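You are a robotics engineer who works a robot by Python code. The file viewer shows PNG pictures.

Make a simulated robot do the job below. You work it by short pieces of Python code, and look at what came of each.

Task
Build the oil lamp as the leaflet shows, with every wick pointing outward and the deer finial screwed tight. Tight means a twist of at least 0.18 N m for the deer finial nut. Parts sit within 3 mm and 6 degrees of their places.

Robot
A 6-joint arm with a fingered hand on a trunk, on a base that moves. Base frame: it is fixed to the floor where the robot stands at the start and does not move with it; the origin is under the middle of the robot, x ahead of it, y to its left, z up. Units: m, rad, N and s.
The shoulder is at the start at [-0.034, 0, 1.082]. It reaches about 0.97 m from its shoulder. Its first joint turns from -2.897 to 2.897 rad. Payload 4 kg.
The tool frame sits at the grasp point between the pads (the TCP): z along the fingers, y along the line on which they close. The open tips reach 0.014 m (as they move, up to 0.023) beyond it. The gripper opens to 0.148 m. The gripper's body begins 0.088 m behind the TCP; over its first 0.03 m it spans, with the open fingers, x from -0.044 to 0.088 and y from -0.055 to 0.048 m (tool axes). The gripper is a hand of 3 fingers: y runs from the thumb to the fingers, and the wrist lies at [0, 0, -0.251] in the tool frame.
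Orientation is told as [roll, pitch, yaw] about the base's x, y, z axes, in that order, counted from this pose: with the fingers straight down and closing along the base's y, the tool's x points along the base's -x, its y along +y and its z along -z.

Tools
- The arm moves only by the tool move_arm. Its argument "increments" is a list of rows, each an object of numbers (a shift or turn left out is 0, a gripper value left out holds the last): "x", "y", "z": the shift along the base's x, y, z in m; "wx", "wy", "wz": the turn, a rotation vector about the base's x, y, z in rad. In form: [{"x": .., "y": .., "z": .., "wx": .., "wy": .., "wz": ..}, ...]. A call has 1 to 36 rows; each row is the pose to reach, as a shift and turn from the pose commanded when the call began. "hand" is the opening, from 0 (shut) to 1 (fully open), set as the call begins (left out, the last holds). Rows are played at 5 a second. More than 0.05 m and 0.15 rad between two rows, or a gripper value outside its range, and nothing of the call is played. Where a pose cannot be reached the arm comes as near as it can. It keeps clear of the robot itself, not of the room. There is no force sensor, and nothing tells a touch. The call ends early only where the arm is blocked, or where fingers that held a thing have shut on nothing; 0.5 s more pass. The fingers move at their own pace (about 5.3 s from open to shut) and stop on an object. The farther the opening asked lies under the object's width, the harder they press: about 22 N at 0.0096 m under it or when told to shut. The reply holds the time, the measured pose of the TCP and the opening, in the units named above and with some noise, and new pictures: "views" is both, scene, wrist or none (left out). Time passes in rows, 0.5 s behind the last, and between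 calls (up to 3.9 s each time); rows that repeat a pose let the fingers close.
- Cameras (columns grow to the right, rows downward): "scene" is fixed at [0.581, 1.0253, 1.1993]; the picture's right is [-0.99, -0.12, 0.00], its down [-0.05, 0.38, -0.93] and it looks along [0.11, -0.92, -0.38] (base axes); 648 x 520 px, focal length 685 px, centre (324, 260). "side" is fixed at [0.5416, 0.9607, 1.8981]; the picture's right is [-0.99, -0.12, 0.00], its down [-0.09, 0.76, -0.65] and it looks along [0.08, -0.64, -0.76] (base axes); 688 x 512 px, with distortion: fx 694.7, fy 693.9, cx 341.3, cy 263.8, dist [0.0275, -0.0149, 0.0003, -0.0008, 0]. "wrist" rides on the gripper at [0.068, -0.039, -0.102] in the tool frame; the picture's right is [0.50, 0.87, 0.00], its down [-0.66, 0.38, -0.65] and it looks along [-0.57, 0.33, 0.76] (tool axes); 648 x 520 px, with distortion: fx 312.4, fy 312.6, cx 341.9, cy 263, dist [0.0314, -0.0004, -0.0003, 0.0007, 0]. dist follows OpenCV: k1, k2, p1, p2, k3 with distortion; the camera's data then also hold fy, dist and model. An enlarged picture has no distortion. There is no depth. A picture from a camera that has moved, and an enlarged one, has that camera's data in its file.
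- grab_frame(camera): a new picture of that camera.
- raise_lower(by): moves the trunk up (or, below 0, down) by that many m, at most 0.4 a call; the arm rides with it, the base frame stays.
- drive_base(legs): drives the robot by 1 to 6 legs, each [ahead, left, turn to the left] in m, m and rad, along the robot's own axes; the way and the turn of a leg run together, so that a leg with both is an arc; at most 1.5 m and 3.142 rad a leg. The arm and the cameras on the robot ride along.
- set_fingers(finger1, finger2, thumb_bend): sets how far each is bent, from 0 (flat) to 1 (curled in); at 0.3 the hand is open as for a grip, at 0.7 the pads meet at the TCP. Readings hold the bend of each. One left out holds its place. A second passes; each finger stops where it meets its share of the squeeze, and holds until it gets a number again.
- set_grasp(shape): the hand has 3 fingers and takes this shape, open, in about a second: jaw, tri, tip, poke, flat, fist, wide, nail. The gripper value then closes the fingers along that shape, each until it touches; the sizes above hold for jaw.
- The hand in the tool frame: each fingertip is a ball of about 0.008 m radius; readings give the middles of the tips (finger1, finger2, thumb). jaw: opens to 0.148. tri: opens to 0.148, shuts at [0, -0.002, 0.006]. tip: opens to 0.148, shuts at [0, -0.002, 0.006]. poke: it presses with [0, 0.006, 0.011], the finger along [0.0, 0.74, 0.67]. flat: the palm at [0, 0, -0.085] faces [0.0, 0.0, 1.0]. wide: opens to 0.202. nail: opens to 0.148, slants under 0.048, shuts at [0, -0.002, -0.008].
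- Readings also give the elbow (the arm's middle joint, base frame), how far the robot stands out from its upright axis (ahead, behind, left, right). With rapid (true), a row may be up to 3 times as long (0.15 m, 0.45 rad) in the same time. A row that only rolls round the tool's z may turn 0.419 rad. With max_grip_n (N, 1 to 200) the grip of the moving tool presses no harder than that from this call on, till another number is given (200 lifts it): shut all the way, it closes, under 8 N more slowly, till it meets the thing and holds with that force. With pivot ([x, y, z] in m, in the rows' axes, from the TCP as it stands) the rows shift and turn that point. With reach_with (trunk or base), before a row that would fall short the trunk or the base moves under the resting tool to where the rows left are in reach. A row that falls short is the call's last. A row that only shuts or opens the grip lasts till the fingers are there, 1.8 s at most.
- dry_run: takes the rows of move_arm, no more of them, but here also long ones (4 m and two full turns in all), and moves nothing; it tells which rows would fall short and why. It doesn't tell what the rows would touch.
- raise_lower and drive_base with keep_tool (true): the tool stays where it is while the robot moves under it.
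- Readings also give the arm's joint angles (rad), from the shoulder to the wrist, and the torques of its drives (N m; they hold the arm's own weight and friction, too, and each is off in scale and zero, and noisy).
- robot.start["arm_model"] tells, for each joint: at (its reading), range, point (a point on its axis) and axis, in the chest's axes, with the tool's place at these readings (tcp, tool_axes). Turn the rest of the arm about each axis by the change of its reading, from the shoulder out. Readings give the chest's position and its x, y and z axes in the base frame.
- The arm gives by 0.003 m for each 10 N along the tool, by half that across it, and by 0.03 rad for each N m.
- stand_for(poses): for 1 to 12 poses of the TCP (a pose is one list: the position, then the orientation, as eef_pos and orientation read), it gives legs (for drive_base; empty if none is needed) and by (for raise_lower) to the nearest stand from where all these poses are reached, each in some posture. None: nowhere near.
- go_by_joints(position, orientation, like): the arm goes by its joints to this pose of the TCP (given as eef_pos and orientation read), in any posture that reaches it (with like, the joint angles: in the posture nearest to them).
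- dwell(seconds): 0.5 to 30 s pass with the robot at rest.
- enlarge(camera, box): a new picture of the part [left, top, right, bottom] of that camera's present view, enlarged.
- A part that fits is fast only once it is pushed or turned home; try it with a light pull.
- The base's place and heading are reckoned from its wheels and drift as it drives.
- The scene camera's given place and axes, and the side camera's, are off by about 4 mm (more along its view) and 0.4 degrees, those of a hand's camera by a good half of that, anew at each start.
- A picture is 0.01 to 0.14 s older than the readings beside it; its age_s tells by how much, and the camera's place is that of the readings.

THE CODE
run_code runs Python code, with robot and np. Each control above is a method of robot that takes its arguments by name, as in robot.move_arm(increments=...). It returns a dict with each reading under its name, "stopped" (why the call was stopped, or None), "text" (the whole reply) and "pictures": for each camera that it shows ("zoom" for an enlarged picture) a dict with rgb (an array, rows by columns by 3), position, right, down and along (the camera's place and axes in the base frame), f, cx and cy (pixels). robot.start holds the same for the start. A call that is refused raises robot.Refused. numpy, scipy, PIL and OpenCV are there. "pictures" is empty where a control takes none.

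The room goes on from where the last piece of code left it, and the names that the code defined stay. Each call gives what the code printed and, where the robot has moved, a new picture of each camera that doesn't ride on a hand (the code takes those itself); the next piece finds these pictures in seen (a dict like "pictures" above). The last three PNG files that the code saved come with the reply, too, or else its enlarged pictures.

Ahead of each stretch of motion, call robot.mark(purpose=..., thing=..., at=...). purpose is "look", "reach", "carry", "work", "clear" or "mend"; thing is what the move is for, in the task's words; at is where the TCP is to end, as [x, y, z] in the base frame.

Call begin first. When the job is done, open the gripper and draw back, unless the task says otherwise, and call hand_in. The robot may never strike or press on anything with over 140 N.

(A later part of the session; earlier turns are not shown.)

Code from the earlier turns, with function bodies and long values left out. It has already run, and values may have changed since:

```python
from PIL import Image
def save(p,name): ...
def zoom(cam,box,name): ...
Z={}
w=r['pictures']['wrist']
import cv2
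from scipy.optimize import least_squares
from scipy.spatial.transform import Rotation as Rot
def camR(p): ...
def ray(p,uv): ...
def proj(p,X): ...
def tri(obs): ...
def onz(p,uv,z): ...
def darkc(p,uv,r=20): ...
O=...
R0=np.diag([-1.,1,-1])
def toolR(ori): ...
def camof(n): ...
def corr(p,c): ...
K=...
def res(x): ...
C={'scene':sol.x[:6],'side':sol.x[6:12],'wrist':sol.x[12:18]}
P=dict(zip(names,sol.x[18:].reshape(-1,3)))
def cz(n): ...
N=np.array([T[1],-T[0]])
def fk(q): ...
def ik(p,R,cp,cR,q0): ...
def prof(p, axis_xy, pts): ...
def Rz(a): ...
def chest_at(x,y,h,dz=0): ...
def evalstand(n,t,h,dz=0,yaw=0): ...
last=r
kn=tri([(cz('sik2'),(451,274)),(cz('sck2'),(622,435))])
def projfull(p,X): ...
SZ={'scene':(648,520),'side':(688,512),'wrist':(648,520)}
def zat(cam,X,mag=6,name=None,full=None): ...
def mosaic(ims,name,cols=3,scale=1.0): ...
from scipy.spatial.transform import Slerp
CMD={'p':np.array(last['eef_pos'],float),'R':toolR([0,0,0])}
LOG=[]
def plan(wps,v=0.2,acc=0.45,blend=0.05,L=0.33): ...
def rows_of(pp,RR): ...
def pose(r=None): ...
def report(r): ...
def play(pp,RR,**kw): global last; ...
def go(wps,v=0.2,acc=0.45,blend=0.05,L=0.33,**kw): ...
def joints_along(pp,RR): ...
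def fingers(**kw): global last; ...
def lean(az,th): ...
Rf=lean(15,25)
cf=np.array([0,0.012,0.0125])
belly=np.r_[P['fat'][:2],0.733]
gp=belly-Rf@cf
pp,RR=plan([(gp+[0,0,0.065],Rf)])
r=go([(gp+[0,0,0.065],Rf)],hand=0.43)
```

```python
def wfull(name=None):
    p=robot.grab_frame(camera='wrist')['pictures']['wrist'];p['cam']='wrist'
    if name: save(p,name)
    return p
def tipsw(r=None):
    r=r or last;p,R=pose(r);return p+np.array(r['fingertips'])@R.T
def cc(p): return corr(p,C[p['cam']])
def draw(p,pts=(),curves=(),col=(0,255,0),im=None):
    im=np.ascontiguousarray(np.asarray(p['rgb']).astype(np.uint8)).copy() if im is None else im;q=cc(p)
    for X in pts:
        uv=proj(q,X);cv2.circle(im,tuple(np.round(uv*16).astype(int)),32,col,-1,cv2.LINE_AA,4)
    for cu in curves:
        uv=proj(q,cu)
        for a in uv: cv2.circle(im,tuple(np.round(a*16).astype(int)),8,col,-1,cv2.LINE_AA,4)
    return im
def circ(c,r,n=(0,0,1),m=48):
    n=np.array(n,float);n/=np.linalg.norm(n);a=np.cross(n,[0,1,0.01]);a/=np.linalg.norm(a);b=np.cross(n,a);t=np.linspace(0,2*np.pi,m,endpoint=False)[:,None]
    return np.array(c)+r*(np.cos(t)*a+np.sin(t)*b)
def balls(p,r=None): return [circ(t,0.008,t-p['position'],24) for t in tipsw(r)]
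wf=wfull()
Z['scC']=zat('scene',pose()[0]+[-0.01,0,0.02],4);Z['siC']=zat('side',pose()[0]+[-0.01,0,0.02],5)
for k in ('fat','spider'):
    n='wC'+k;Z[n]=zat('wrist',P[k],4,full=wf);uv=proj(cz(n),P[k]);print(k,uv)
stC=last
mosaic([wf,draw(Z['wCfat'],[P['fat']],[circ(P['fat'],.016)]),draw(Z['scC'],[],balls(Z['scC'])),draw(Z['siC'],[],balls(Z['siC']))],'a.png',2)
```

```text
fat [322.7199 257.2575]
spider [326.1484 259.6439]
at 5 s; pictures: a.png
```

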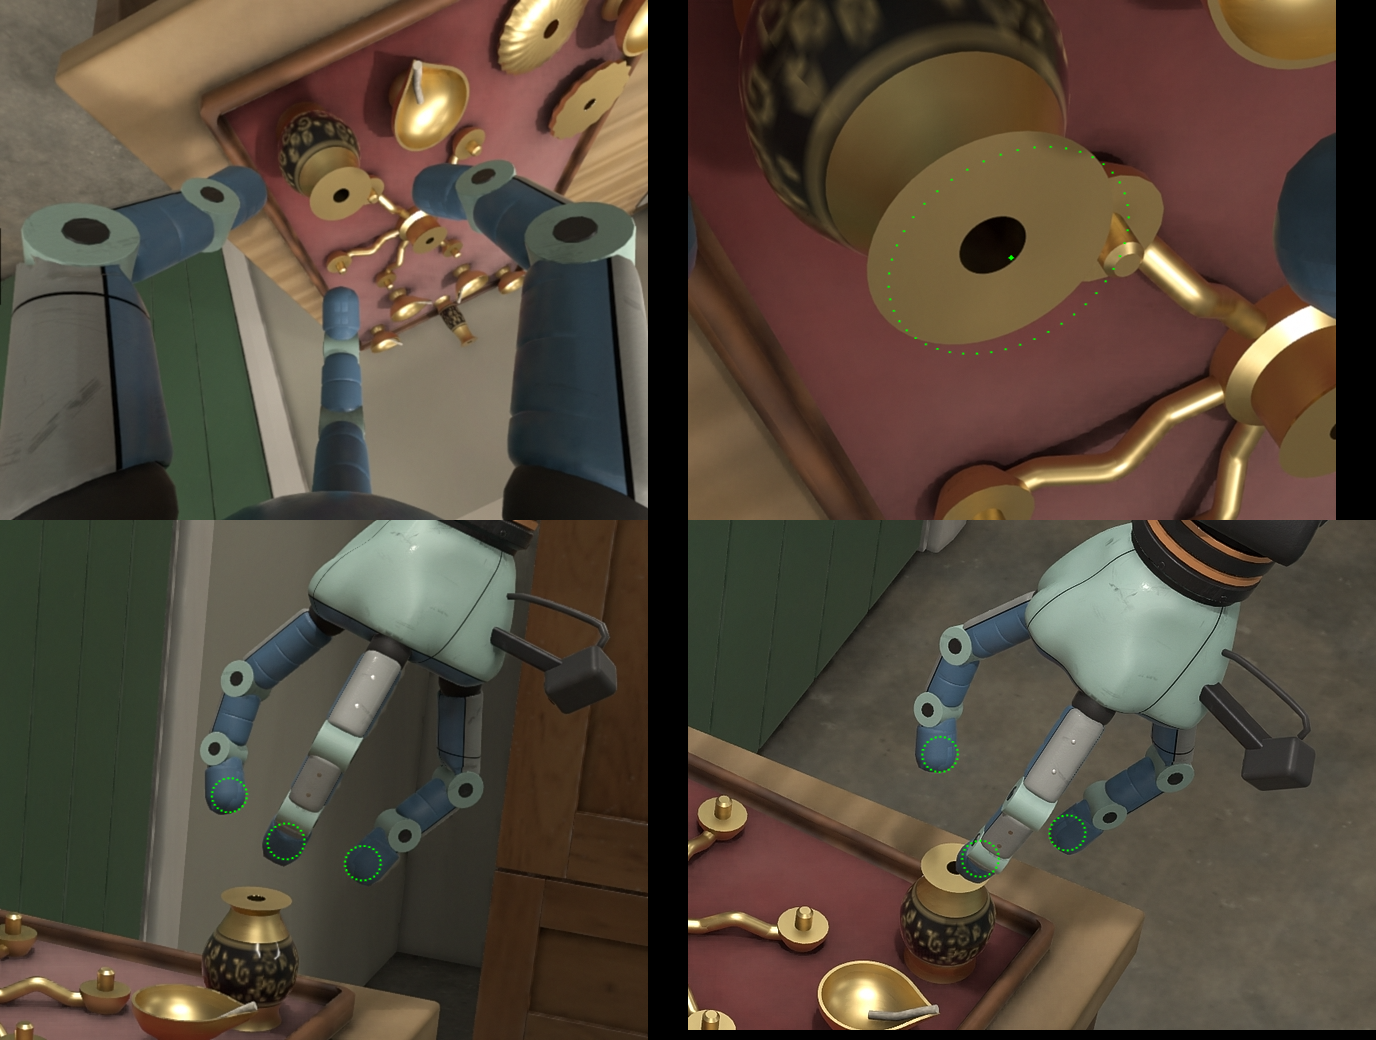

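```python
ST={'A':robot.start,'B':{'eef_pos':[0.2876,-0.1924,0.9254],'orientation':[-0.001,-0.001,-0.001]},'C':stC}
Z['wA']=w;Z['wC']=wf
for n in Z: Z[n]['cam']=camof(n)
OBS=[]   # (picture, state, feature, uv, sigma)
def slim_(p): return {k:v for k,v in p.items() if k!='rgb'}
def addobs(p,st,f,uv,sg=0.7): OBS.append((slim_(p),st,f,np.array(uv,float),sg))
for k in O:
    for n,uv in O[k]: addobs(Z[n],'B' if n.startswith('wB') else 'A',k,uv,0.6 if k in('fat','spider','rib','plate','slim') else 1.2)
addobs(Z['wBrodbot'],'B','rodbot',(328.5,257.5),1.5)
ims=[]
for k,off in (('fat',(-18,-12)),('spider',(-8,-5)),('rib',(-8,-5)),('plate',(-8,-5))):
    n='wC'+k
    if n not in Z: Z[n]=zat('wrist',P[k],4,full=wf)
    uv=proj(cz(n),P[k]);c,sz=darkc(Z[n],uv+off,55);print(k,uv,np.round(c,1),sz);addobs(Z[n],'C',k,c)
HF=[('wA','A',[(2,2,(58,229)),(2,3,(86,139)),(0,2,(623,227)),(0,3,(591,137))]),
('sch','A',[(1,2,(208,298)),(1,3,(170,389)),(0,2,(512,303)),(0,3,(533,397))]),
('sih','A',[(1,2,(189,310)),(1,3,(149,380)),(0,2,(461,330)),(0,3,(469,403))]),
('wC','C',[(2,2,(86,230)),(2,3,(209,193)),(0,2,(579,229)),(0,3,(483,176))]),
('scC','C',[(1,2,(236,158)),(1,3,(214,229)),(2,2,(465,270)),(2,3,(405,317))]),
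('siC','C',[(1,2,(266,126)),(1,3,(239,190)),(2,2,(488,258)),(2,3,(421,298))])]
for n,st,l in HF:
    for fi,j,uv in l:
        c,sz=darkc(Z[n],uv,30 if n[0]=='w' and j==2 else 18 if n[0]=='w' else 14);print(n,fi,j,uv,np.round(c,1),tuple(map(int,sz)))
        addobs(Z[n],st,('J',fi,j),c if np.linalg.norm(np.array(c)-uv)<2 else uv,1.0)
FD=np.radians([30,150,270])
def moved(p,st,d):
    q=dict(p);o=np.array(ST[st]['eef_pos']);Rd=Rot.from_rotvec(d[3:]).as_matrix()
    q['position']=o+d[:3]+Rd@(np.array(p['position'])-o)
    for a in('right','down','along'): q[a]=Rd@np.array(p[a])
    return q
def BA(sp=0.0004,sr=0.0012,verbose=True):
    names=sorted({o[2] for o in OBS if isinstance(o[2],str)});sts=sorted({o[1] for o in OBS});hs=sorted({o[1] for o in OBS if not isinstance(o[2],str)})
    x0=[C['scene'],C['side'],C['wrist']]+[P[k] for k in names]+[np.zeros(6)]*len(sts)+[[.063,-.045,.06,-.015]]*len(hs)+[[.01,.009]]
    ix=np.cumsum([0]+[len(a) for a in x0]);x0=np.concatenate(x0)
    def un(x):
        v=[x[ix[i]:ix[i+1]] for i in range(len(ix)-1)];a=3+len(names);b=a+len(sts)
        return dict(zip(('scene','side','wrist'),v[:3])),dict(zip(names,v[3:a])),dict(zip(sts,v[a:b])),dict(zip(hs,v[b:-1])),v[-1]
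    def f(x):
        Cc,Pp,D,H,hw=un(x);r=[];cache={}
        for p,st,k,uv,sg in OBS:
            key=(p['cam'],st if p['cam']=='wrist' else 0)
            if key not in cache:
                q=corr(p,Cc[p['cam']]);q=moved(q,st,D[st]) if p['cam']=='wrist' else q
                cache[key]={a:q[a] for a in('position','right','down','along')}
            q={**p,**cache[key]}
            if isinstance(k,str): X=Pp[k]
            else:
                o,R=pose(ST[st]);R=Rot.from_rotvec(D[st][3:]).as_matrix()@R;o=o+D[st][:3];a=FD[k[1]];j=k[2]-2
                X=o+R@[H[st][2*j]*np.cos(a),H[st][2*j]*np.sin(a),H[st][2*j+1]];t=R@[-np.sin(a),np.cos(a),0]
                X=X+t*hw[j]*np.sign(t@(q['position']-X))
            r+=list((projfull(q,X)-uv)/sg)
        for c,a,b in(('scene',.004,.007),('side',.004,.007),('wrist',.0024,.004)): r+=list(Cc[c][:3]/a/[1,1,1.5])+list(Cc[c][3:]/b)
        for st in sts: r+=list(D[st][:3]/sp)+list(D[st][3:]/sr)
        r+=list((Pp['rodtop']-Pp['rodbot'])[:2]/.0003)
        zz=np.array([Pp['p%d'%i][2] for i in range(5)]);r+=list((zz-zz.mean())/.0003)
        return np.array(r)
    so=least_squares(f,x0,x_scale=1e-3,loss='soft_l1',f_scale=2,max_nfev=15);Cc,Pp,D,H,hw=un(so.x);sd=un(np.sqrt(np.diag(np.linalg.inv(so.jac.T@so.jac))))
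    C.update(Cc);P.update(Pp)
    if verbose:
        print('cost',so.cost)
        for k in Cc:print(k,Cc[k],sd[0][k])
        for k in names:print(k,Pp[k],sd[1][k])
        for k in D:print(k,D[k]*1e3)
        print(H,hw)
        for o,e in zip(OBS,so.fun[:2*len(OBS)].reshape(-1,2)):
            if np.abs(e).max()>2:print('res',o[0]['cam'],o[1],o[2],e*o[4])
    return D,H
D,H=BA()
```

```text
fat [322.7199 257.2575] [304.2 244.6] (np.int64(66), np.int64(58))
spider [326.1484 259.6439] [317.4 254.2] (np.int64(35), np.int64(27))
rib [322.6607 137.5879] [316.  118.4] (np.int64(59), np.int64(74))
plate [420.0966 260.4812] [414.2 249.9] (np.int64(44), np.int64(45))
wA 2 2 (58, 229) [ 59.3 229.8] (53, 27)
wA 2 3 (86, 139) [ 85.9 139.4] (34, 18)
wA 0 2 (623, 227) [622.4 226.5] (52, 28)
wA 0 3 (591, 137) [590.2 137.3] (34, 18)
sch 1 2 (208, 298) [207.2 298.7] (17, 20)
sch 1 3 (170, 389) [169.8 389.8] (15, 18)
sch 0 2 (512, 303) [512.7 303.6] (21, 20)
sch 0 3 (533, 397) [532.1 397. ] (19, 19)
sih 1 2 (189, 310) [189.1 310.2] (17, 15)
sih 1 3 (149, 380) [148.9 379.6] (15, 14)
sih 0 2 (461, 330) [460.3 329.7] (18, 16)
sih 0 3 (469, 403) [467.8 403.1] (16, 15)
wC 2 2 (86, 230) [ 85.5 231. ] (49, 27)
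wC 2 3 (209, 193) [211.9 194.1] (24, 16)
wC 0 2 (579, 229) [574.3 229.3] (45, 27)
wC 0 3 (483, 176) [482.5 175.9] (25, 15)
scC 1 2 (236, 158) [236.  158.1] (13, 15)
scC 1 3 (214, 229) [213.8 228.2] (12, 14)
scC 2 2 (465, 270) [465.3 269.8] (15, 15)
scC 2 3 (405, 317) [404.5 315.5] (14, 14)
siC 1 2 (266, 126) [266.5 125.7] (14, 16)
siC 1 3 (239, 190) [239.1 189.6] (13, 14)
siC 2 2 (488, 258) [486.8 258.4] (16, 12)
siC 2 3 (421, 298) [421.6 297.2] (14, 11)
cost 363.3456941970375
scene [ 0.0039 -0.0024 -0.0036  0.0079  0.0042  0.0021] [0.0023 0.0023 0.003  0.0016 0.0017 0.0016]
side [-0.0014  0.0008  0.0021  0.0045 -0.0009  0.001 ] [0.0025 0.0025 0.0036 0.0015 0.0016 0.0017]
wrist [ 0.0003  0.0012  0.006   0.0009 -0.0022  0.0043] [0.0003 0.001  0.0012 0.0016 0.0018 0.0014]
fat [ 0.411  -0.1923  0.7673] [0.0006 0.0006 0.0016]
p0 [ 0.5998 -0.2661  0.7269] [0.001  0.001  0.0017]
p1 [ 0.518  -0.2673  0.7268] [0.0009 0.0009 0.0017]
p2 [ 0.4766 -0.1962  0.7269] [0.0008 0.0008 0.0017]
p3 [ 0.5167 -0.125   0.7268] [0.0009 0.0009 0.0017]
p4 [ 0.5983 -0.1244  0.7268] [0.001  0.0009 0.0017]
plate [ 0.5708 -0.0469  0.7234] [0.001  0.0009 0.0016]
rib [ 0.4802 -0.0632  0.7234] [0.0008 0.0008 0.0017]
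rodbot [0.6207 0.1766 0.7327] [0.0012 0.0014 0.0017]
rodtop [0.6206 0.1766 0.9353] [0.0011 0.0014 0.0015]
slim [ 0.78   -0.2728  0.7795] [0.0014 0.0011 0.0016]
spider [ 0.5582 -0.1956  0.7354] [0.0009 0.0008 0.0016]
A [ 0.0755 -0.5108 -0.4865 -1.1084  0.0338 -0.7483]
B [-0.1388 -1.0553  0.0078 -0.2315 -0.0164 -0.985 ]
C [ 0.5392  1.4072 -0.3268  0.164  -0.5052  0.1836]
{'A': array([ 0.0659, -0.0479,  0.0741, -0.0151]), 'C': array([ 0.0623, -0.0436,  0.0516, -0.0123])} [0.0076 0.0083]
res wrist C fat [0.6052 8.7036]
res wrist C spider [0.8463 3.914 ]
res wrist C rib [-0.9154  6.053 ]
res wrist C plate [-0.3833  3.7023]
res wrist A ('J', 2, 3) [21.7248  2.611 ]
res wrist A ('J', 0, 2) [-2.3005  0.0249]
res wrist A ('J', 0, 3) [-18.2688   1.995 ]
res scene A ('J', 1, 3) [9.2624 1.7809]
res scene A ('J', 0, 3) [-9.9583  1.2056]
res side A ('J', 1, 3) [ 8.5962 -0.2605]
res side A ('J', 0, 3) [-8.5054 -1.1525]
res wrist C ('J', 2, 2) [12.8764  1.3728]
res wrist C ('J', 2, 3) [-4.9408 -9.3164]
res wrist C ('J', 0, 2) [10.4412  1.6216]
res wrist C ('J', 0, 3) [-0.4273  6.5573]
res scene C ('J', 1, 3) [ 4.8901 -1.4998]
res scene C ('J', 2, 2) [-3.0855  2.254 ]
res scene C ('J', 2, 3) [5.1778 8.8498]
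res side C ('J', 1, 3) [4.7172 1.9189]
res side C ('J', 2, 2) [-3.3437  2.4143]
res side C ('J', 2, 3) [4.4116 8.2843]
at 5 s; pictures: 081_zoom.png, 082_zoom.png
```

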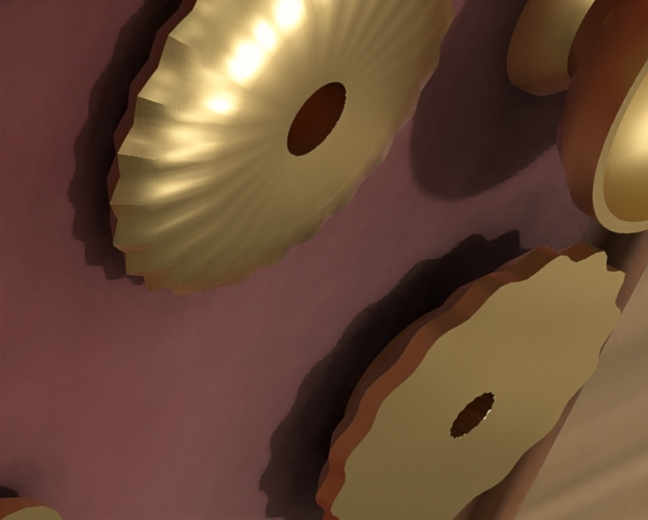

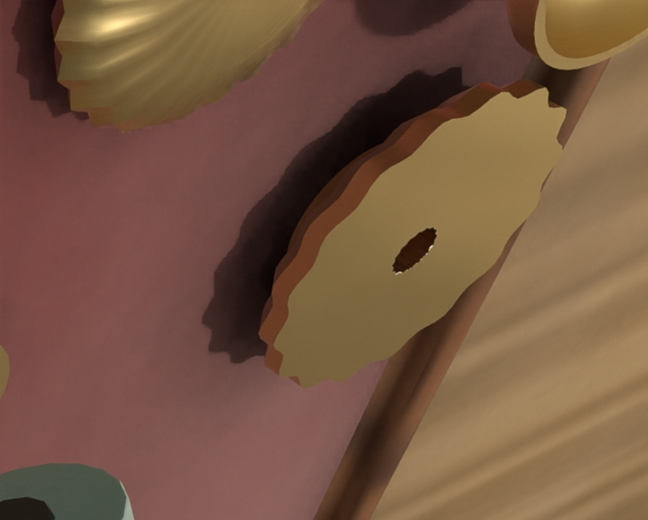

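```python
OBS=[o for o in OBS if isinstance(o[2],str)]
for k,l in (('Cj2',[('wC',(85.5,231)),('scC',(465.3,269.8)),('siC',(486.8,258.4))]),('Cj3',[('wC',(210.5,193.5)),('scC',(404.5,315.5)),('siC',(421.6,297.2))])):
    P[k],e=tri([(cz(n),uv) for n,uv in l]);print(k,P[k],e,pose()[1].T@(P[k]-pose()[0]))
    for n,uv in l: addobs(Z[n],'C',k,uv,1.0)
for k in ('slim','p2','p3','p1'):
    Z['wC'+k]=zat('wrist',P[k],6,full=wf);print(k,proj(cz('wC'+k),P[k]))
def BA(sp=0.0004,sr=0.0012,verbose=True,extra=None):
    names=sorted({o[2] for o in OBS if isinstance(o[2],str)});sts=sorted({o[1] for o in OBS})
    x0=[C['scene'],C['side'],C['wrist']]+[P[k] for k in names]+[np.zeros(6)]*len(sts)
    ix=np.cumsum([0]+[len(a) for a in x0]);x0=np.concatenate(x0)
    def un(x):
        v=[x[ix[i]:ix[i+1]] for i in range(len(ix)-1)];a=3+len(names)
        return dict(zip(('scene','side','wrist'),v[:3])),dict(zip(names,v[3:a])),dict(zip(sts,v[a:]))
    def f(x):
        Cc,Pp,D=un(x);r=[];cache={}
        for p,st,k,uv,sg in OBS:
            key=(p['cam'],st if p['cam']=='wrist' else 0)
            if key not in cache:
                q=corr(p,Cc[p['cam']]);q=moved(q,st,D[st]) if p['cam']=='wrist' else q
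                cache[key]={a:q[a] for a in('position','right','down','along')}
            q={**p,**cache[key]}
            if isinstance(k,str) and not k.startswith('T:'): X=Pp[k]
            else:
                o,R=pose(ST[st]);X=o+D[st][:3]+Rot.from_rotvec(D[st][3:]).as_matrix()@R@(Pp[k] if isinstance(k,str) else np.array(k))
            r+=list((projfull(q,X)-uv)/sg)
        for c,a,b in(('scene',.004,.007),('side',.004,.007),('wrist',.0024,.004)): r+=list(Cc[c][:3]/a/[1,1,1.5])+list(Cc[c][3:]/b)
        for st in sts: r+=list(D[st][:3]/sp)+list(D[st][3:]/sr)
        r+=list((Pp['rodtop']-Pp['rodbot'])[:2]/.0003)
        zz=np.array([Pp['p%d'%i][2] for i in range(5)]);r+=list((zz-zz.mean())/.0003)
        return np.array(r)
    so=least_squares(f,x0,x_scale=1e-3,loss='soft_l1',f_scale=2,max_nfev=15);Cc,Pp,D=un(so.x);sd=un(np.sqrt(np.diag(np.linalg.inv(so.jac.T@so.jac))))
    C.update(Cc);P.update(Pp)
    if verbose:
        print('cost',so.cost)
        for k in Cc:print(k,Cc[k],sd[0][k])
        for k in names:print(k,Pp[k],sd[1][k])
        for k in D:print(k,D[k]*1e3)
        for o,e in zip(OBS,so.fun[:2*len(OBS)].reshape(-1,2)):
            if np.abs(e).max()>2:print('res',o[0]['cam'],o[1],o[2],e*o[4])
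    return D
for (n,X,uv),i in zip(K,[0,1,2,0,1,2]): addobs(Z[n],'A',tuple(robot.start['fingertips'][i]),uv,4)
D=BA()
mosaic([draw(Z['wC'+k],[P[k]]) for k in ('slim','p2','p3','p1')],'a.png',2)
```

```text
Cj2 [ 0.3188 -0.2108  0.8164] [np.float64(0.000835977359465119), np.float64(0.0006521992414897969), np.float64(0.000703829810057806)] [ 0.0066 -0.0644 -0.0438]
Cj3 [ 0.3449 -0.2038  0.7956] [np.float64(0.0007405736106622132), np.float64(0.0006421381109531128), np.float64(0.0003679633096140395)] [ 0.0066 -0.0486 -0.0136]
slim [324.69   260.4999]
p2 [321.8251 259.2081]
p3 [328.0879 259.6125]
p1 [322.42   258.6521]
cost 13.610058192658354
scene [ 0.0045 -0.0015 -0.0048  0.0072  0.0045 -0.0001] [0.0027 0.0021 0.0032 0.0015 0.002  0.0019]
side [-0.0018  0.0003  0.0021  0.0032 -0.      0.    ] [0.0029 0.0026 0.0038 0.0017 0.0018 0.0021]
wrist [ 0.0005 -0.0002  0.0059  0.0015 -0.0016  0.0034] [0.0006 0.0007 0.0009 0.0015 0.0018 0.0019]
Cj2 [ 0.3184 -0.2084  0.8168] [0.0005 0.0009 0.0011]
Cj3 [ 0.3441 -0.202   0.7956] [0.0005 0.0007 0.0011]
fat [ 0.4098 -0.1917  0.7662] [0.0006 0.0005 0.001 ]
p0 [ 0.5987 -0.2652  0.7258] [0.001  0.0009 0.0012]
p1 [ 0.5168 -0.2666  0.7258] [0.0008 0.0008 0.0011]
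p2 [ 0.4754 -0.1956  0.7259] [0.0007 0.0007 0.0011]
p3 [ 0.5154 -0.1243  0.7257] [0.0008 0.0008 0.0011]
p4 [ 0.5972 -0.1235  0.7257] [0.0009 0.0009 0.0012]
plate [ 0.5695 -0.0462  0.7221] [0.0009 0.0008 0.0012]
rib [ 0.4788 -0.0627  0.7223] [0.0007 0.0007 0.0011]
rodbot [0.6195 0.1771 0.7314] [0.0012 0.0013 0.0013]
rodtop [0.6195 0.177  0.9341] [0.0012 0.0013 0.0011]
slim [ 0.7791 -0.272   0.778 ] [0.0013 0.0011 0.0012]
spider [ 0.5571 -0.1949  0.7342] [0.0008 0.0006 0.0011]
A [-0.1528 -0.0283 -0.097  -0.1149  0.0514 -0.3861]
B [-0.0705 -0.1433 -0.0945  0.4544  0.0211 -1.5419]
C [ 0.2551  0.1663  0.1823 -0.5612  0.1605  1.6262]
at 5 s; pictures: a.png
```

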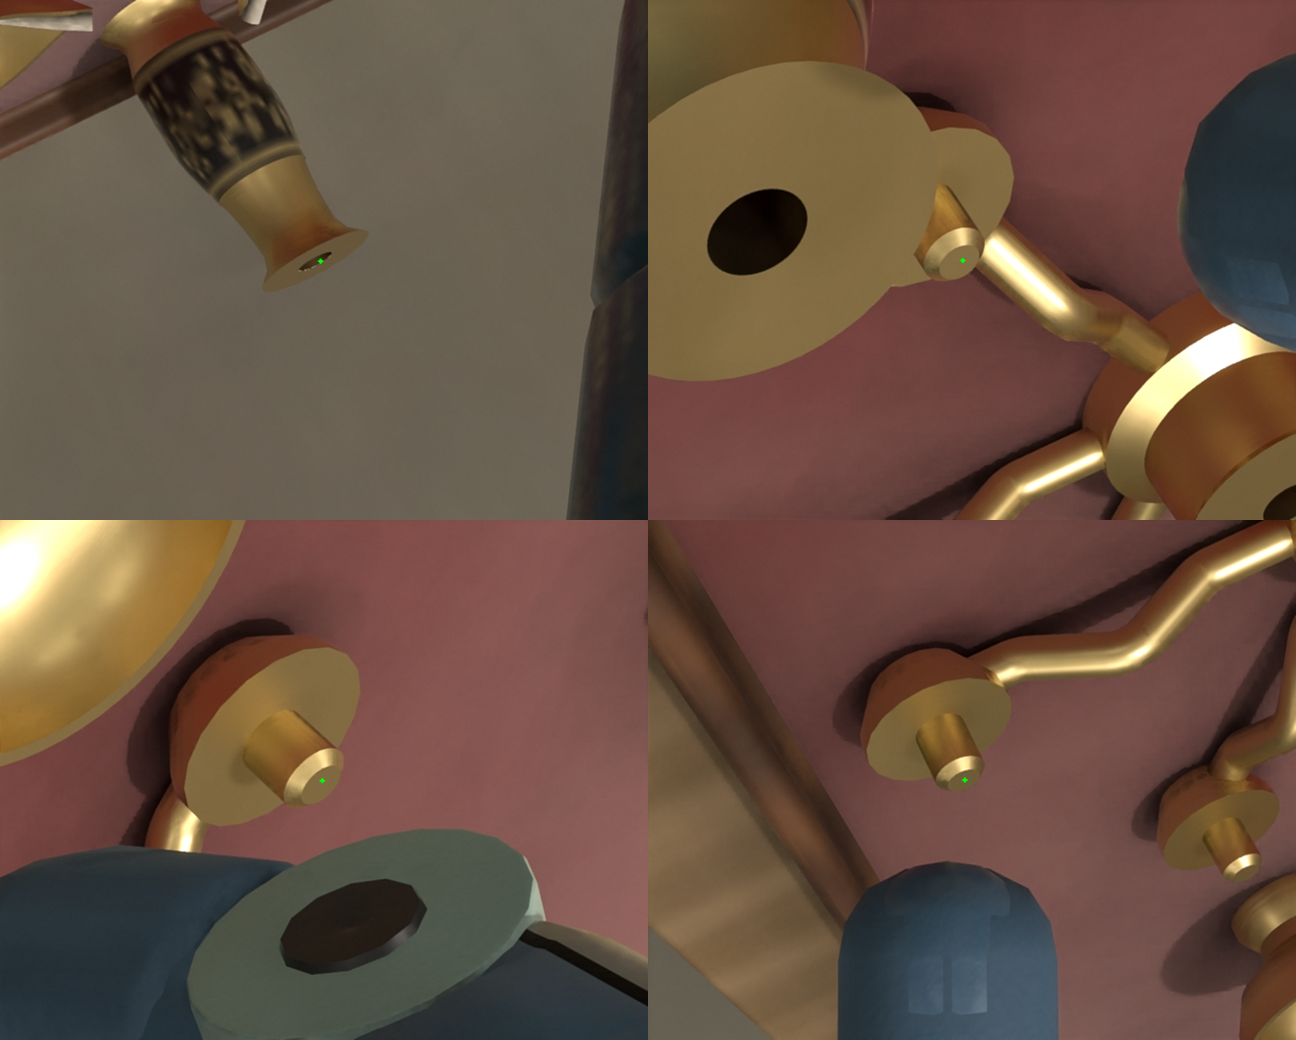

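```python
for k,uv in (('slim',(314,261.5)),('p2',(309,263)),('p3',(318,264)),('p1',(311,259))): addobs(Z['wC'+k],'C',k,uv,1.2)
D=BA(verbose=False);print(C,P['fat'],D)
def bend(rho): return float(0.3+(0.082-rho)/0.185)
fingers(thumb_bend=bend(0.026))
Rf=lean(15,27);cf=np.array([0,0.012,0.006])
gp=np.r_[P['fat'][:2],P['fat'][2]-0.031]-Rf@cf
bias=np.array([-0.0007,-0.0001,-0.0005])
robot.mark(purpose='reach',thing='the fat vase (leaflet step 2)',at=list(map(float,gp)))
r=go([(gp-bias,Rf)],v=0.08,max_grip_n=9)
def look(name='a.png',X=None,mw=2.5,ms=5):
    X=pose()[0] if X is None else X
    wf=wfull();V={'wf':wf,'w':zat('wrist',X,mw,full=wf),'sc':zat('scene',X,ms),'si':zat('side',X,ms)}
    mosaic([V['wf'],V['w'],V['sc'],V['si']],name,2);return V
V=look()
```

```text
{'scene': array([ 0.0046, -0.0016, -0.0044,  0.0072,  0.0046, -0.0004]), 'side': array([-0.0018,  0.0006,  0.0026,  0.0034,  0.0002, -0.0001]), 'wrist': array([ 0.0004, -0.0002,  0.0058,  0.0015, -0.0013,  0.0033])} [ 0.4097 -0.1916  0.7663] {'A': array([-0.0002, -0.    , -0.0001, -0.0001,  0.0001, -0.0006]), 'B': array([-0.0001, -0.0001, -0.0001,  0.0004, -0.    , -0.0015]), 'C': array([ 0.0003,  0.0002,  0.0002, -0.0006,  0.    ,  0.002 ])}
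t 5.5 stopped None pos [ 0.3946 -0.1972  0.804 ] err mm [-0.95 -0.03 -0.26] rot mrad [1.3 2.8 4. ] w 0.0423 bend [0.53, 0.53, 0.6]
   tips [[0.0339, 0.0192, 0.006], [-0.0345, 0.0199, 0.0064], [0.0005, -0.0264, 0.0059]] q [0.613, 0.318, 0.0, 2.182, 1.204, 0.468, -1.95] tau [0.41, -13.25, -0.07, -3.25, 0.08, 0.2, 0.11]
t 7.2 stopped None pos [ 0.3976 -0.1962  0.7349] err mm [ 0.13 -1.22 -0.83] rot mrad [-1.8  2.9 -0. ] w 0.0417 bend [0.53, 0.53, 0.6]
   tips [[0.0339, 0.0192, 0.006], [-0.0345, 0.0199, 0.0064], [0.0006, -0.0246, 0.0063]] q [0.6, 0.496, 0.0, 2.185, 1.649, 0.452, -2.416] tau [-0.13, -14.17, -0.48, -1.35, 0.02, 0.34, 0.04]
at 7 s; pictures: scene, side, a.png
```

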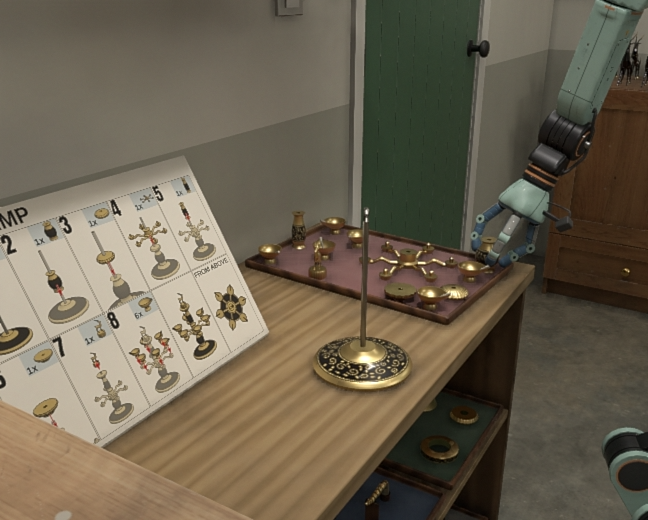

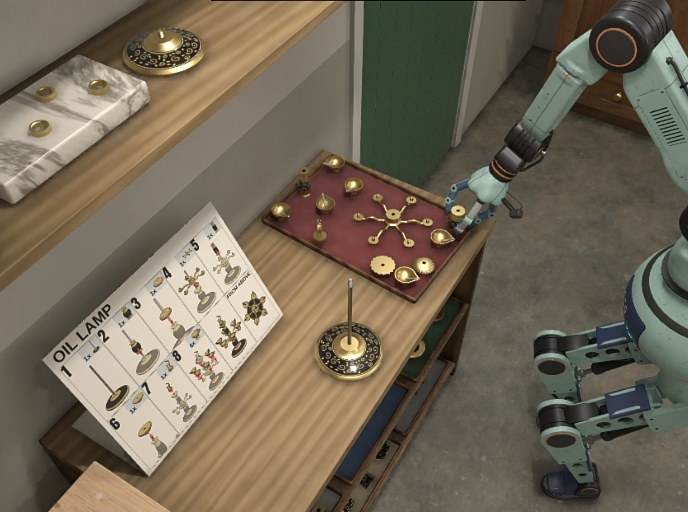

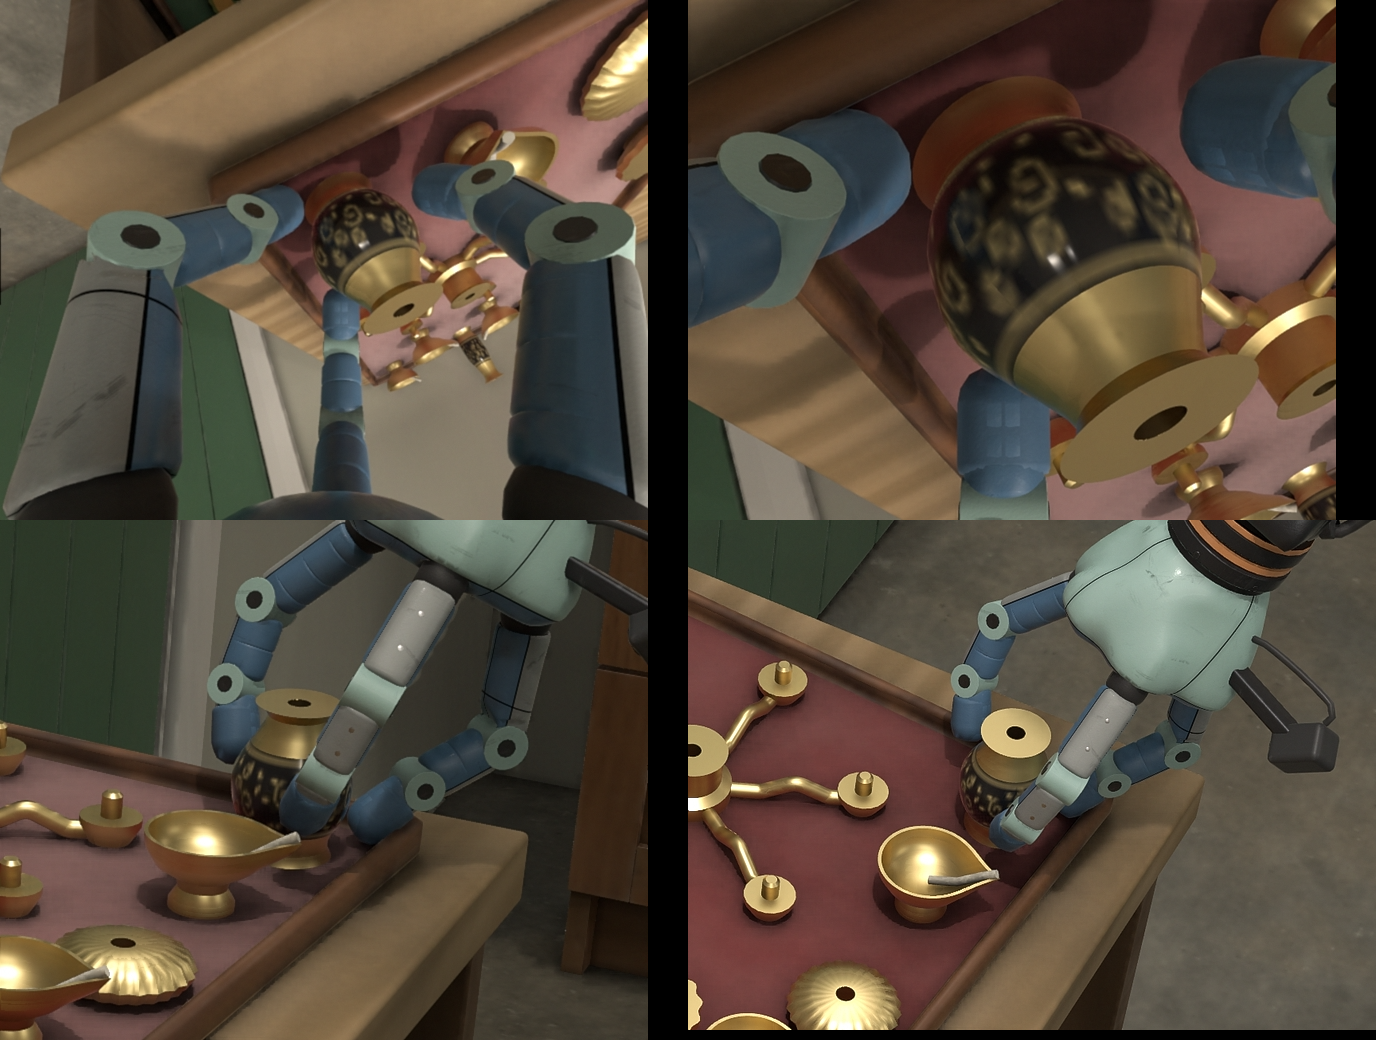

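```python
ST['D']=last;wf=V['wf']
def holeobs(k,st,cams=('wrist',),mag=4,add=True,rad=55,wf=None):
    out=[]
    for cam in cams:
        p=zat(cam,P[k],mag if cam=='wrist' else 6,full=wf if cam=='wrist' else None);uv=proj(cc(p),P[k]);c,sz=darkc(p,uv,rad if cam=='wrist' else 25)
        print(k,cam,np.round(uv,1),np.round(np.array(c)-uv,1),tuple(map(int,sz)));out.append(p)
        if add: addobs(p,st,k,c,1.0 if cam=='wrist' else 0.5)
    return out
ims=holeobs('fat','D',('scene','side'),add=False)+holeobs('spider','D',('scene','side'),add=False)+holeobs('fat','D',wf=wf)+holeobs('spider','D',wf=wf)
for k,l in (('Dj2',[(V['wf'],(140,236)),(V['sc'],(507,228)),(V['si'],(495,236.5))]),('Dj3',[(V['w'],(98,173)),(V['sc'],(425.5,272)),(V['si'],(426,265))])):
    l=[(p,darkc(p,uv,35 if p['cam']=='wrist' else 14)[0]) for p,uv in l];print([np.round(uv,1) for p,uv in l])
    P[k],e=tri([(cc(p),uv) for p,uv in l]);print(k,P[k],np.array(e)*1e3,pose()[1].T@(P[k]-pose()[0]))
    for p,uv in l: addobs(p,'D',k,uv,1.0)
D=BA(sr=np.array([.001,.001,.002]))
print('rim top corner',tri([(cz('sc3'),(637,205)),(cz('si3'),(678,122))]))
for t in tipsw(): print(t,np.linalg.norm((t-P['fat'])[:2]),N@t[:2])
print(pose()[1].T@(P['fat']-[0,0,0.031]-pose()[0]))
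mosaic(ims[-2:],'a.png',2,0.6)
```

```text
fat scene [324. 260.] [0.  0.1] (29, 9)
fat side [345.  255.3] [ 0.2 -0. ] (23, 16)
spider scene [325.3 260.1] [-0.  0.] (27, 10)
spider side [341.8 255. ] [0.1 0.1] (23, 15)
fat wrist [326.8 261.8] [-17.5   6.7] (79, 55)
spider wrist [326.7 258.6] [-7.6  2.4] (40, 27)
[array([140.4, 236.4]), array([506., 228.]), array([494.2, 236.2])]
Dj2 [ 0.3299 -0.2072  0.7458] [0.5119 0.301  0.7539] [ 0.0069 -0.0559 -0.0405]
[array([ 97.2, 172.6]), array([424.9, 271.3]), array([426.2, 265.9])]
Dj3 [ 0.3592 -0.1997  0.73  ] [0.461  0.2107 0.626 ] [ 0.0066 -0.0361 -0.0127]
cost 18.062231864587105
scene [ 0.0046 -0.0008 -0.0057  0.0073  0.0045 -0.0007] [0.0027 0.002  0.0028 0.0014 0.002  0.0017]
side [-0.002   0.001   0.0011  0.0034  0.0002 -0.0005] [0.0029 0.0026 0.0034 0.0016 0.0017 0.002 ]
wrist [ 0.0006 -0.0009  0.0058  0.001  -0.0015  0.0028] [0.0006 0.0007 0.0008 0.0013 0.0016 0.0019]
Cj2 [ 0.3181 -0.2084  0.8165] [0.0005 0.0008 0.001 ]
Cj3 [ 0.3438 -0.2022  0.7953] [0.0005 0.0007 0.001 ]
Dj2 [ 0.3301 -0.2056  0.7462] [0.0005 0.0008 0.0011]
Dj3 [ 0.3592 -0.1985  0.7302] [0.0005 0.0006 0.001 ]
fat [ 0.4095 -0.1918  0.7657] [0.0005 0.0005 0.0009]
p0 [ 0.5986 -0.2654  0.7253] [0.0009 0.0008 0.0011]
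p1 [ 0.5166 -0.2669  0.7252] [0.0007 0.0006 0.001 ]
p2 [ 0.4752 -0.1961  0.7255] [0.0006 0.0005 0.001 ]
p3 [ 0.5154 -0.1246  0.7253] [0.0007 0.0006 0.001 ]
p4 [ 0.597  -0.1236  0.7252] [0.0009 0.0008 0.0011]
plate [ 0.5694 -0.0461  0.7216] [0.0008 0.0007 0.0011]
rib [ 0.4786 -0.0627  0.7217] [0.0007 0.0006 0.001 ]
rodbot [0.6194 0.1773 0.7308] [0.0012 0.0011 0.0013]
rodtop [0.6194 0.1772 0.9337] [0.0011 0.0012 0.0011]
slim [ 0.7793 -0.2723  0.7774] [0.0012 0.001  0.0011]
spider [ 0.557  -0.195   0.7337] [0.0007 0.0006 0.001 ]
A [-0.1925 -0.0759 -0.1165 -0.1832  0.2052 -0.8786]
B [-0.075  -0.1553 -0.1286  0.1849  0.1731 -1.877 ]
C [ 0.0839 -0.4515  0.0875 -0.3502 -0.0415  2.3834]
D [ 0.208   0.9117  0.1515 -0.0912 -0.1087 -0.7248]
rim top corner (array([ 0.3603, -0.2131,  0.714 ]), [np.float64(0.0005257455175338381), np.float64(0.0005257455175338531)])
[ 0.408  -0.1583  0.7382] 0.03355495911416519 0.43675184734013056
[ 0.4265 -0.2242  0.7382] 0.03650827186401527 0.4811908031341665
[ 0.379  -0.2006  0.7182] 0.03177491661869723 0.42818765664623826
[0.0011 0.0112 0.0058]
at 7 s; pictures: a.png
```

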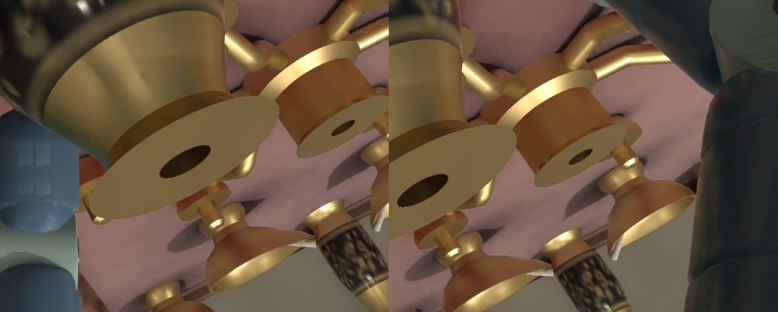

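```python
fingers(finger1=bend(0.0285),finger2=bend(0.0285),thumb_bend=bend(0.015))
ims=holeobs('fat','D',('scene','side'),add=False)
V=look()
```

```text
t 8.5 stopped None pos [ 0.3985 -0.1948  0.7354] err mm [ 1.03  0.18 -0.33] rot mrad [-1.8  2.9 -0. ] w 0.0302 bend [0.58, 0.58, 0.64]
   tips [[0.0271, 0.0141, 0.006], [-0.0272, 0.0141, 0.0059], [0.0004, -0.0227, 0.0069]] q [0.599, 0.496, 0.0, 2.187, 1.655, 0.45, -2.419] tau [0.45, -14.88, 0.19, -2.26, 0.07, 0.27, 0.13]
fat scene [324.  260.1] [ 4.2 -0.9] (28, 9)
fat side [345.  255.4] [ 4. -2.] (23, 16)
at 8 s; pictures: scene, side, a.png
```

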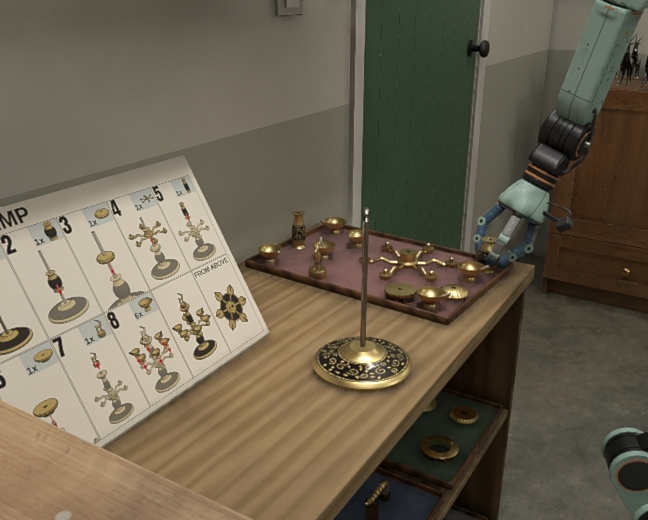

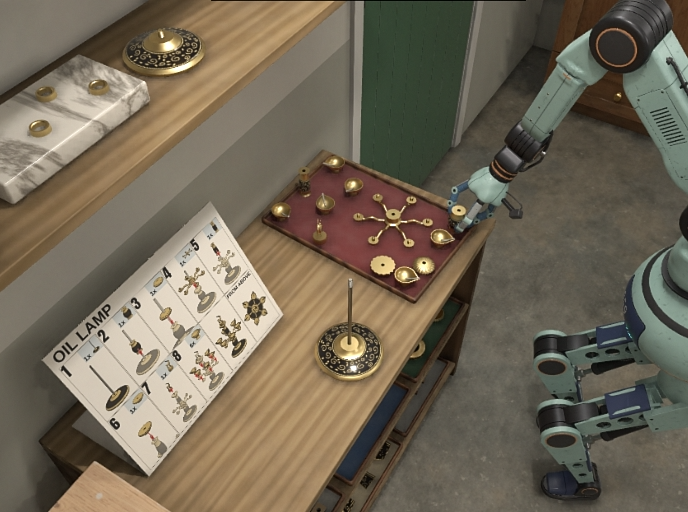

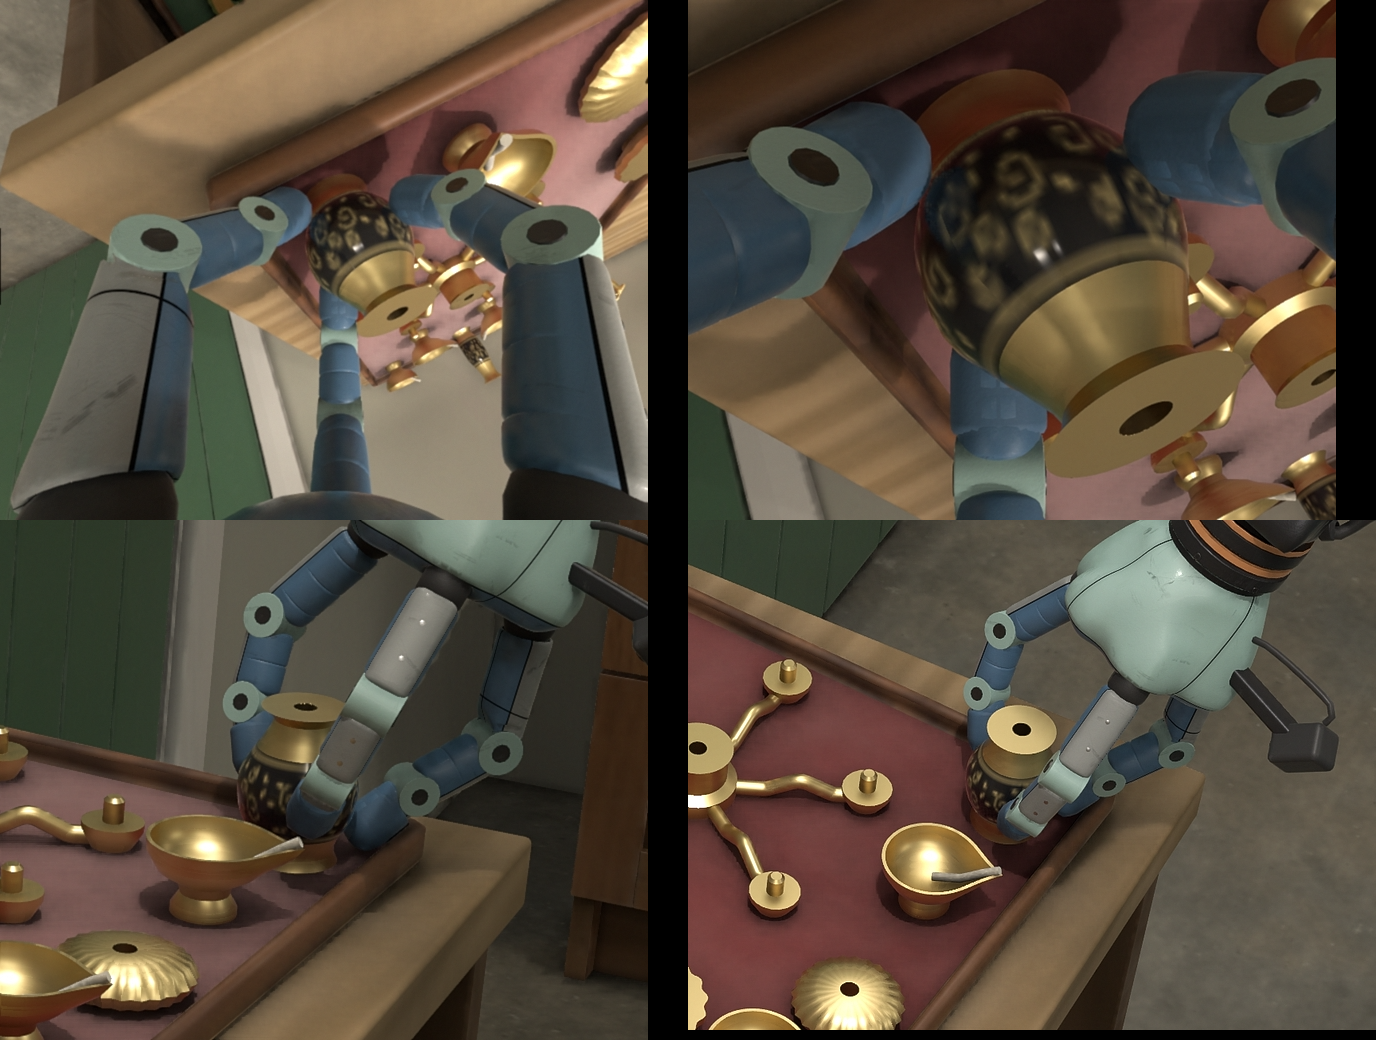

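```python
off_f=P['fat']+[-0.0012,0,0]-CMD['p']
tgt=np.r_[P['rodtop'][:2],P['rodbot'][2]+0.060]-off_f
robot.mark(purpose='carry',thing='the fat vase (leaflet step 2)',at=list(map(float,tgt)))
def grid_tool(p):
    return p
w0=V['w']
r=go([(CMD['p']+[0,0,0.045],None)],v=0.08)
V=look()
```

```text
t 9.7 stopped None pos [ 0.3974 -0.1939  0.7789] err mm [-0.07  1.08 -1.83] rot mrad [-0.7  6.3  1. ] w 0.0302 bend [0.58, 0.58, 0.64]
   tips [[0.0271, 0.0141, 0.006], [-0.0272, 0.0141, 0.0059], [0.0004, -0.0227, 0.0069]] q [0.609, 0.379, 0.0, 2.199, 1.431, 0.459, -2.182] tau [0.85, -15.23, 0.03, -3.38, 0.3, 0.47, 0.02]
at 10 s; pictures: scene, side, a.png
```

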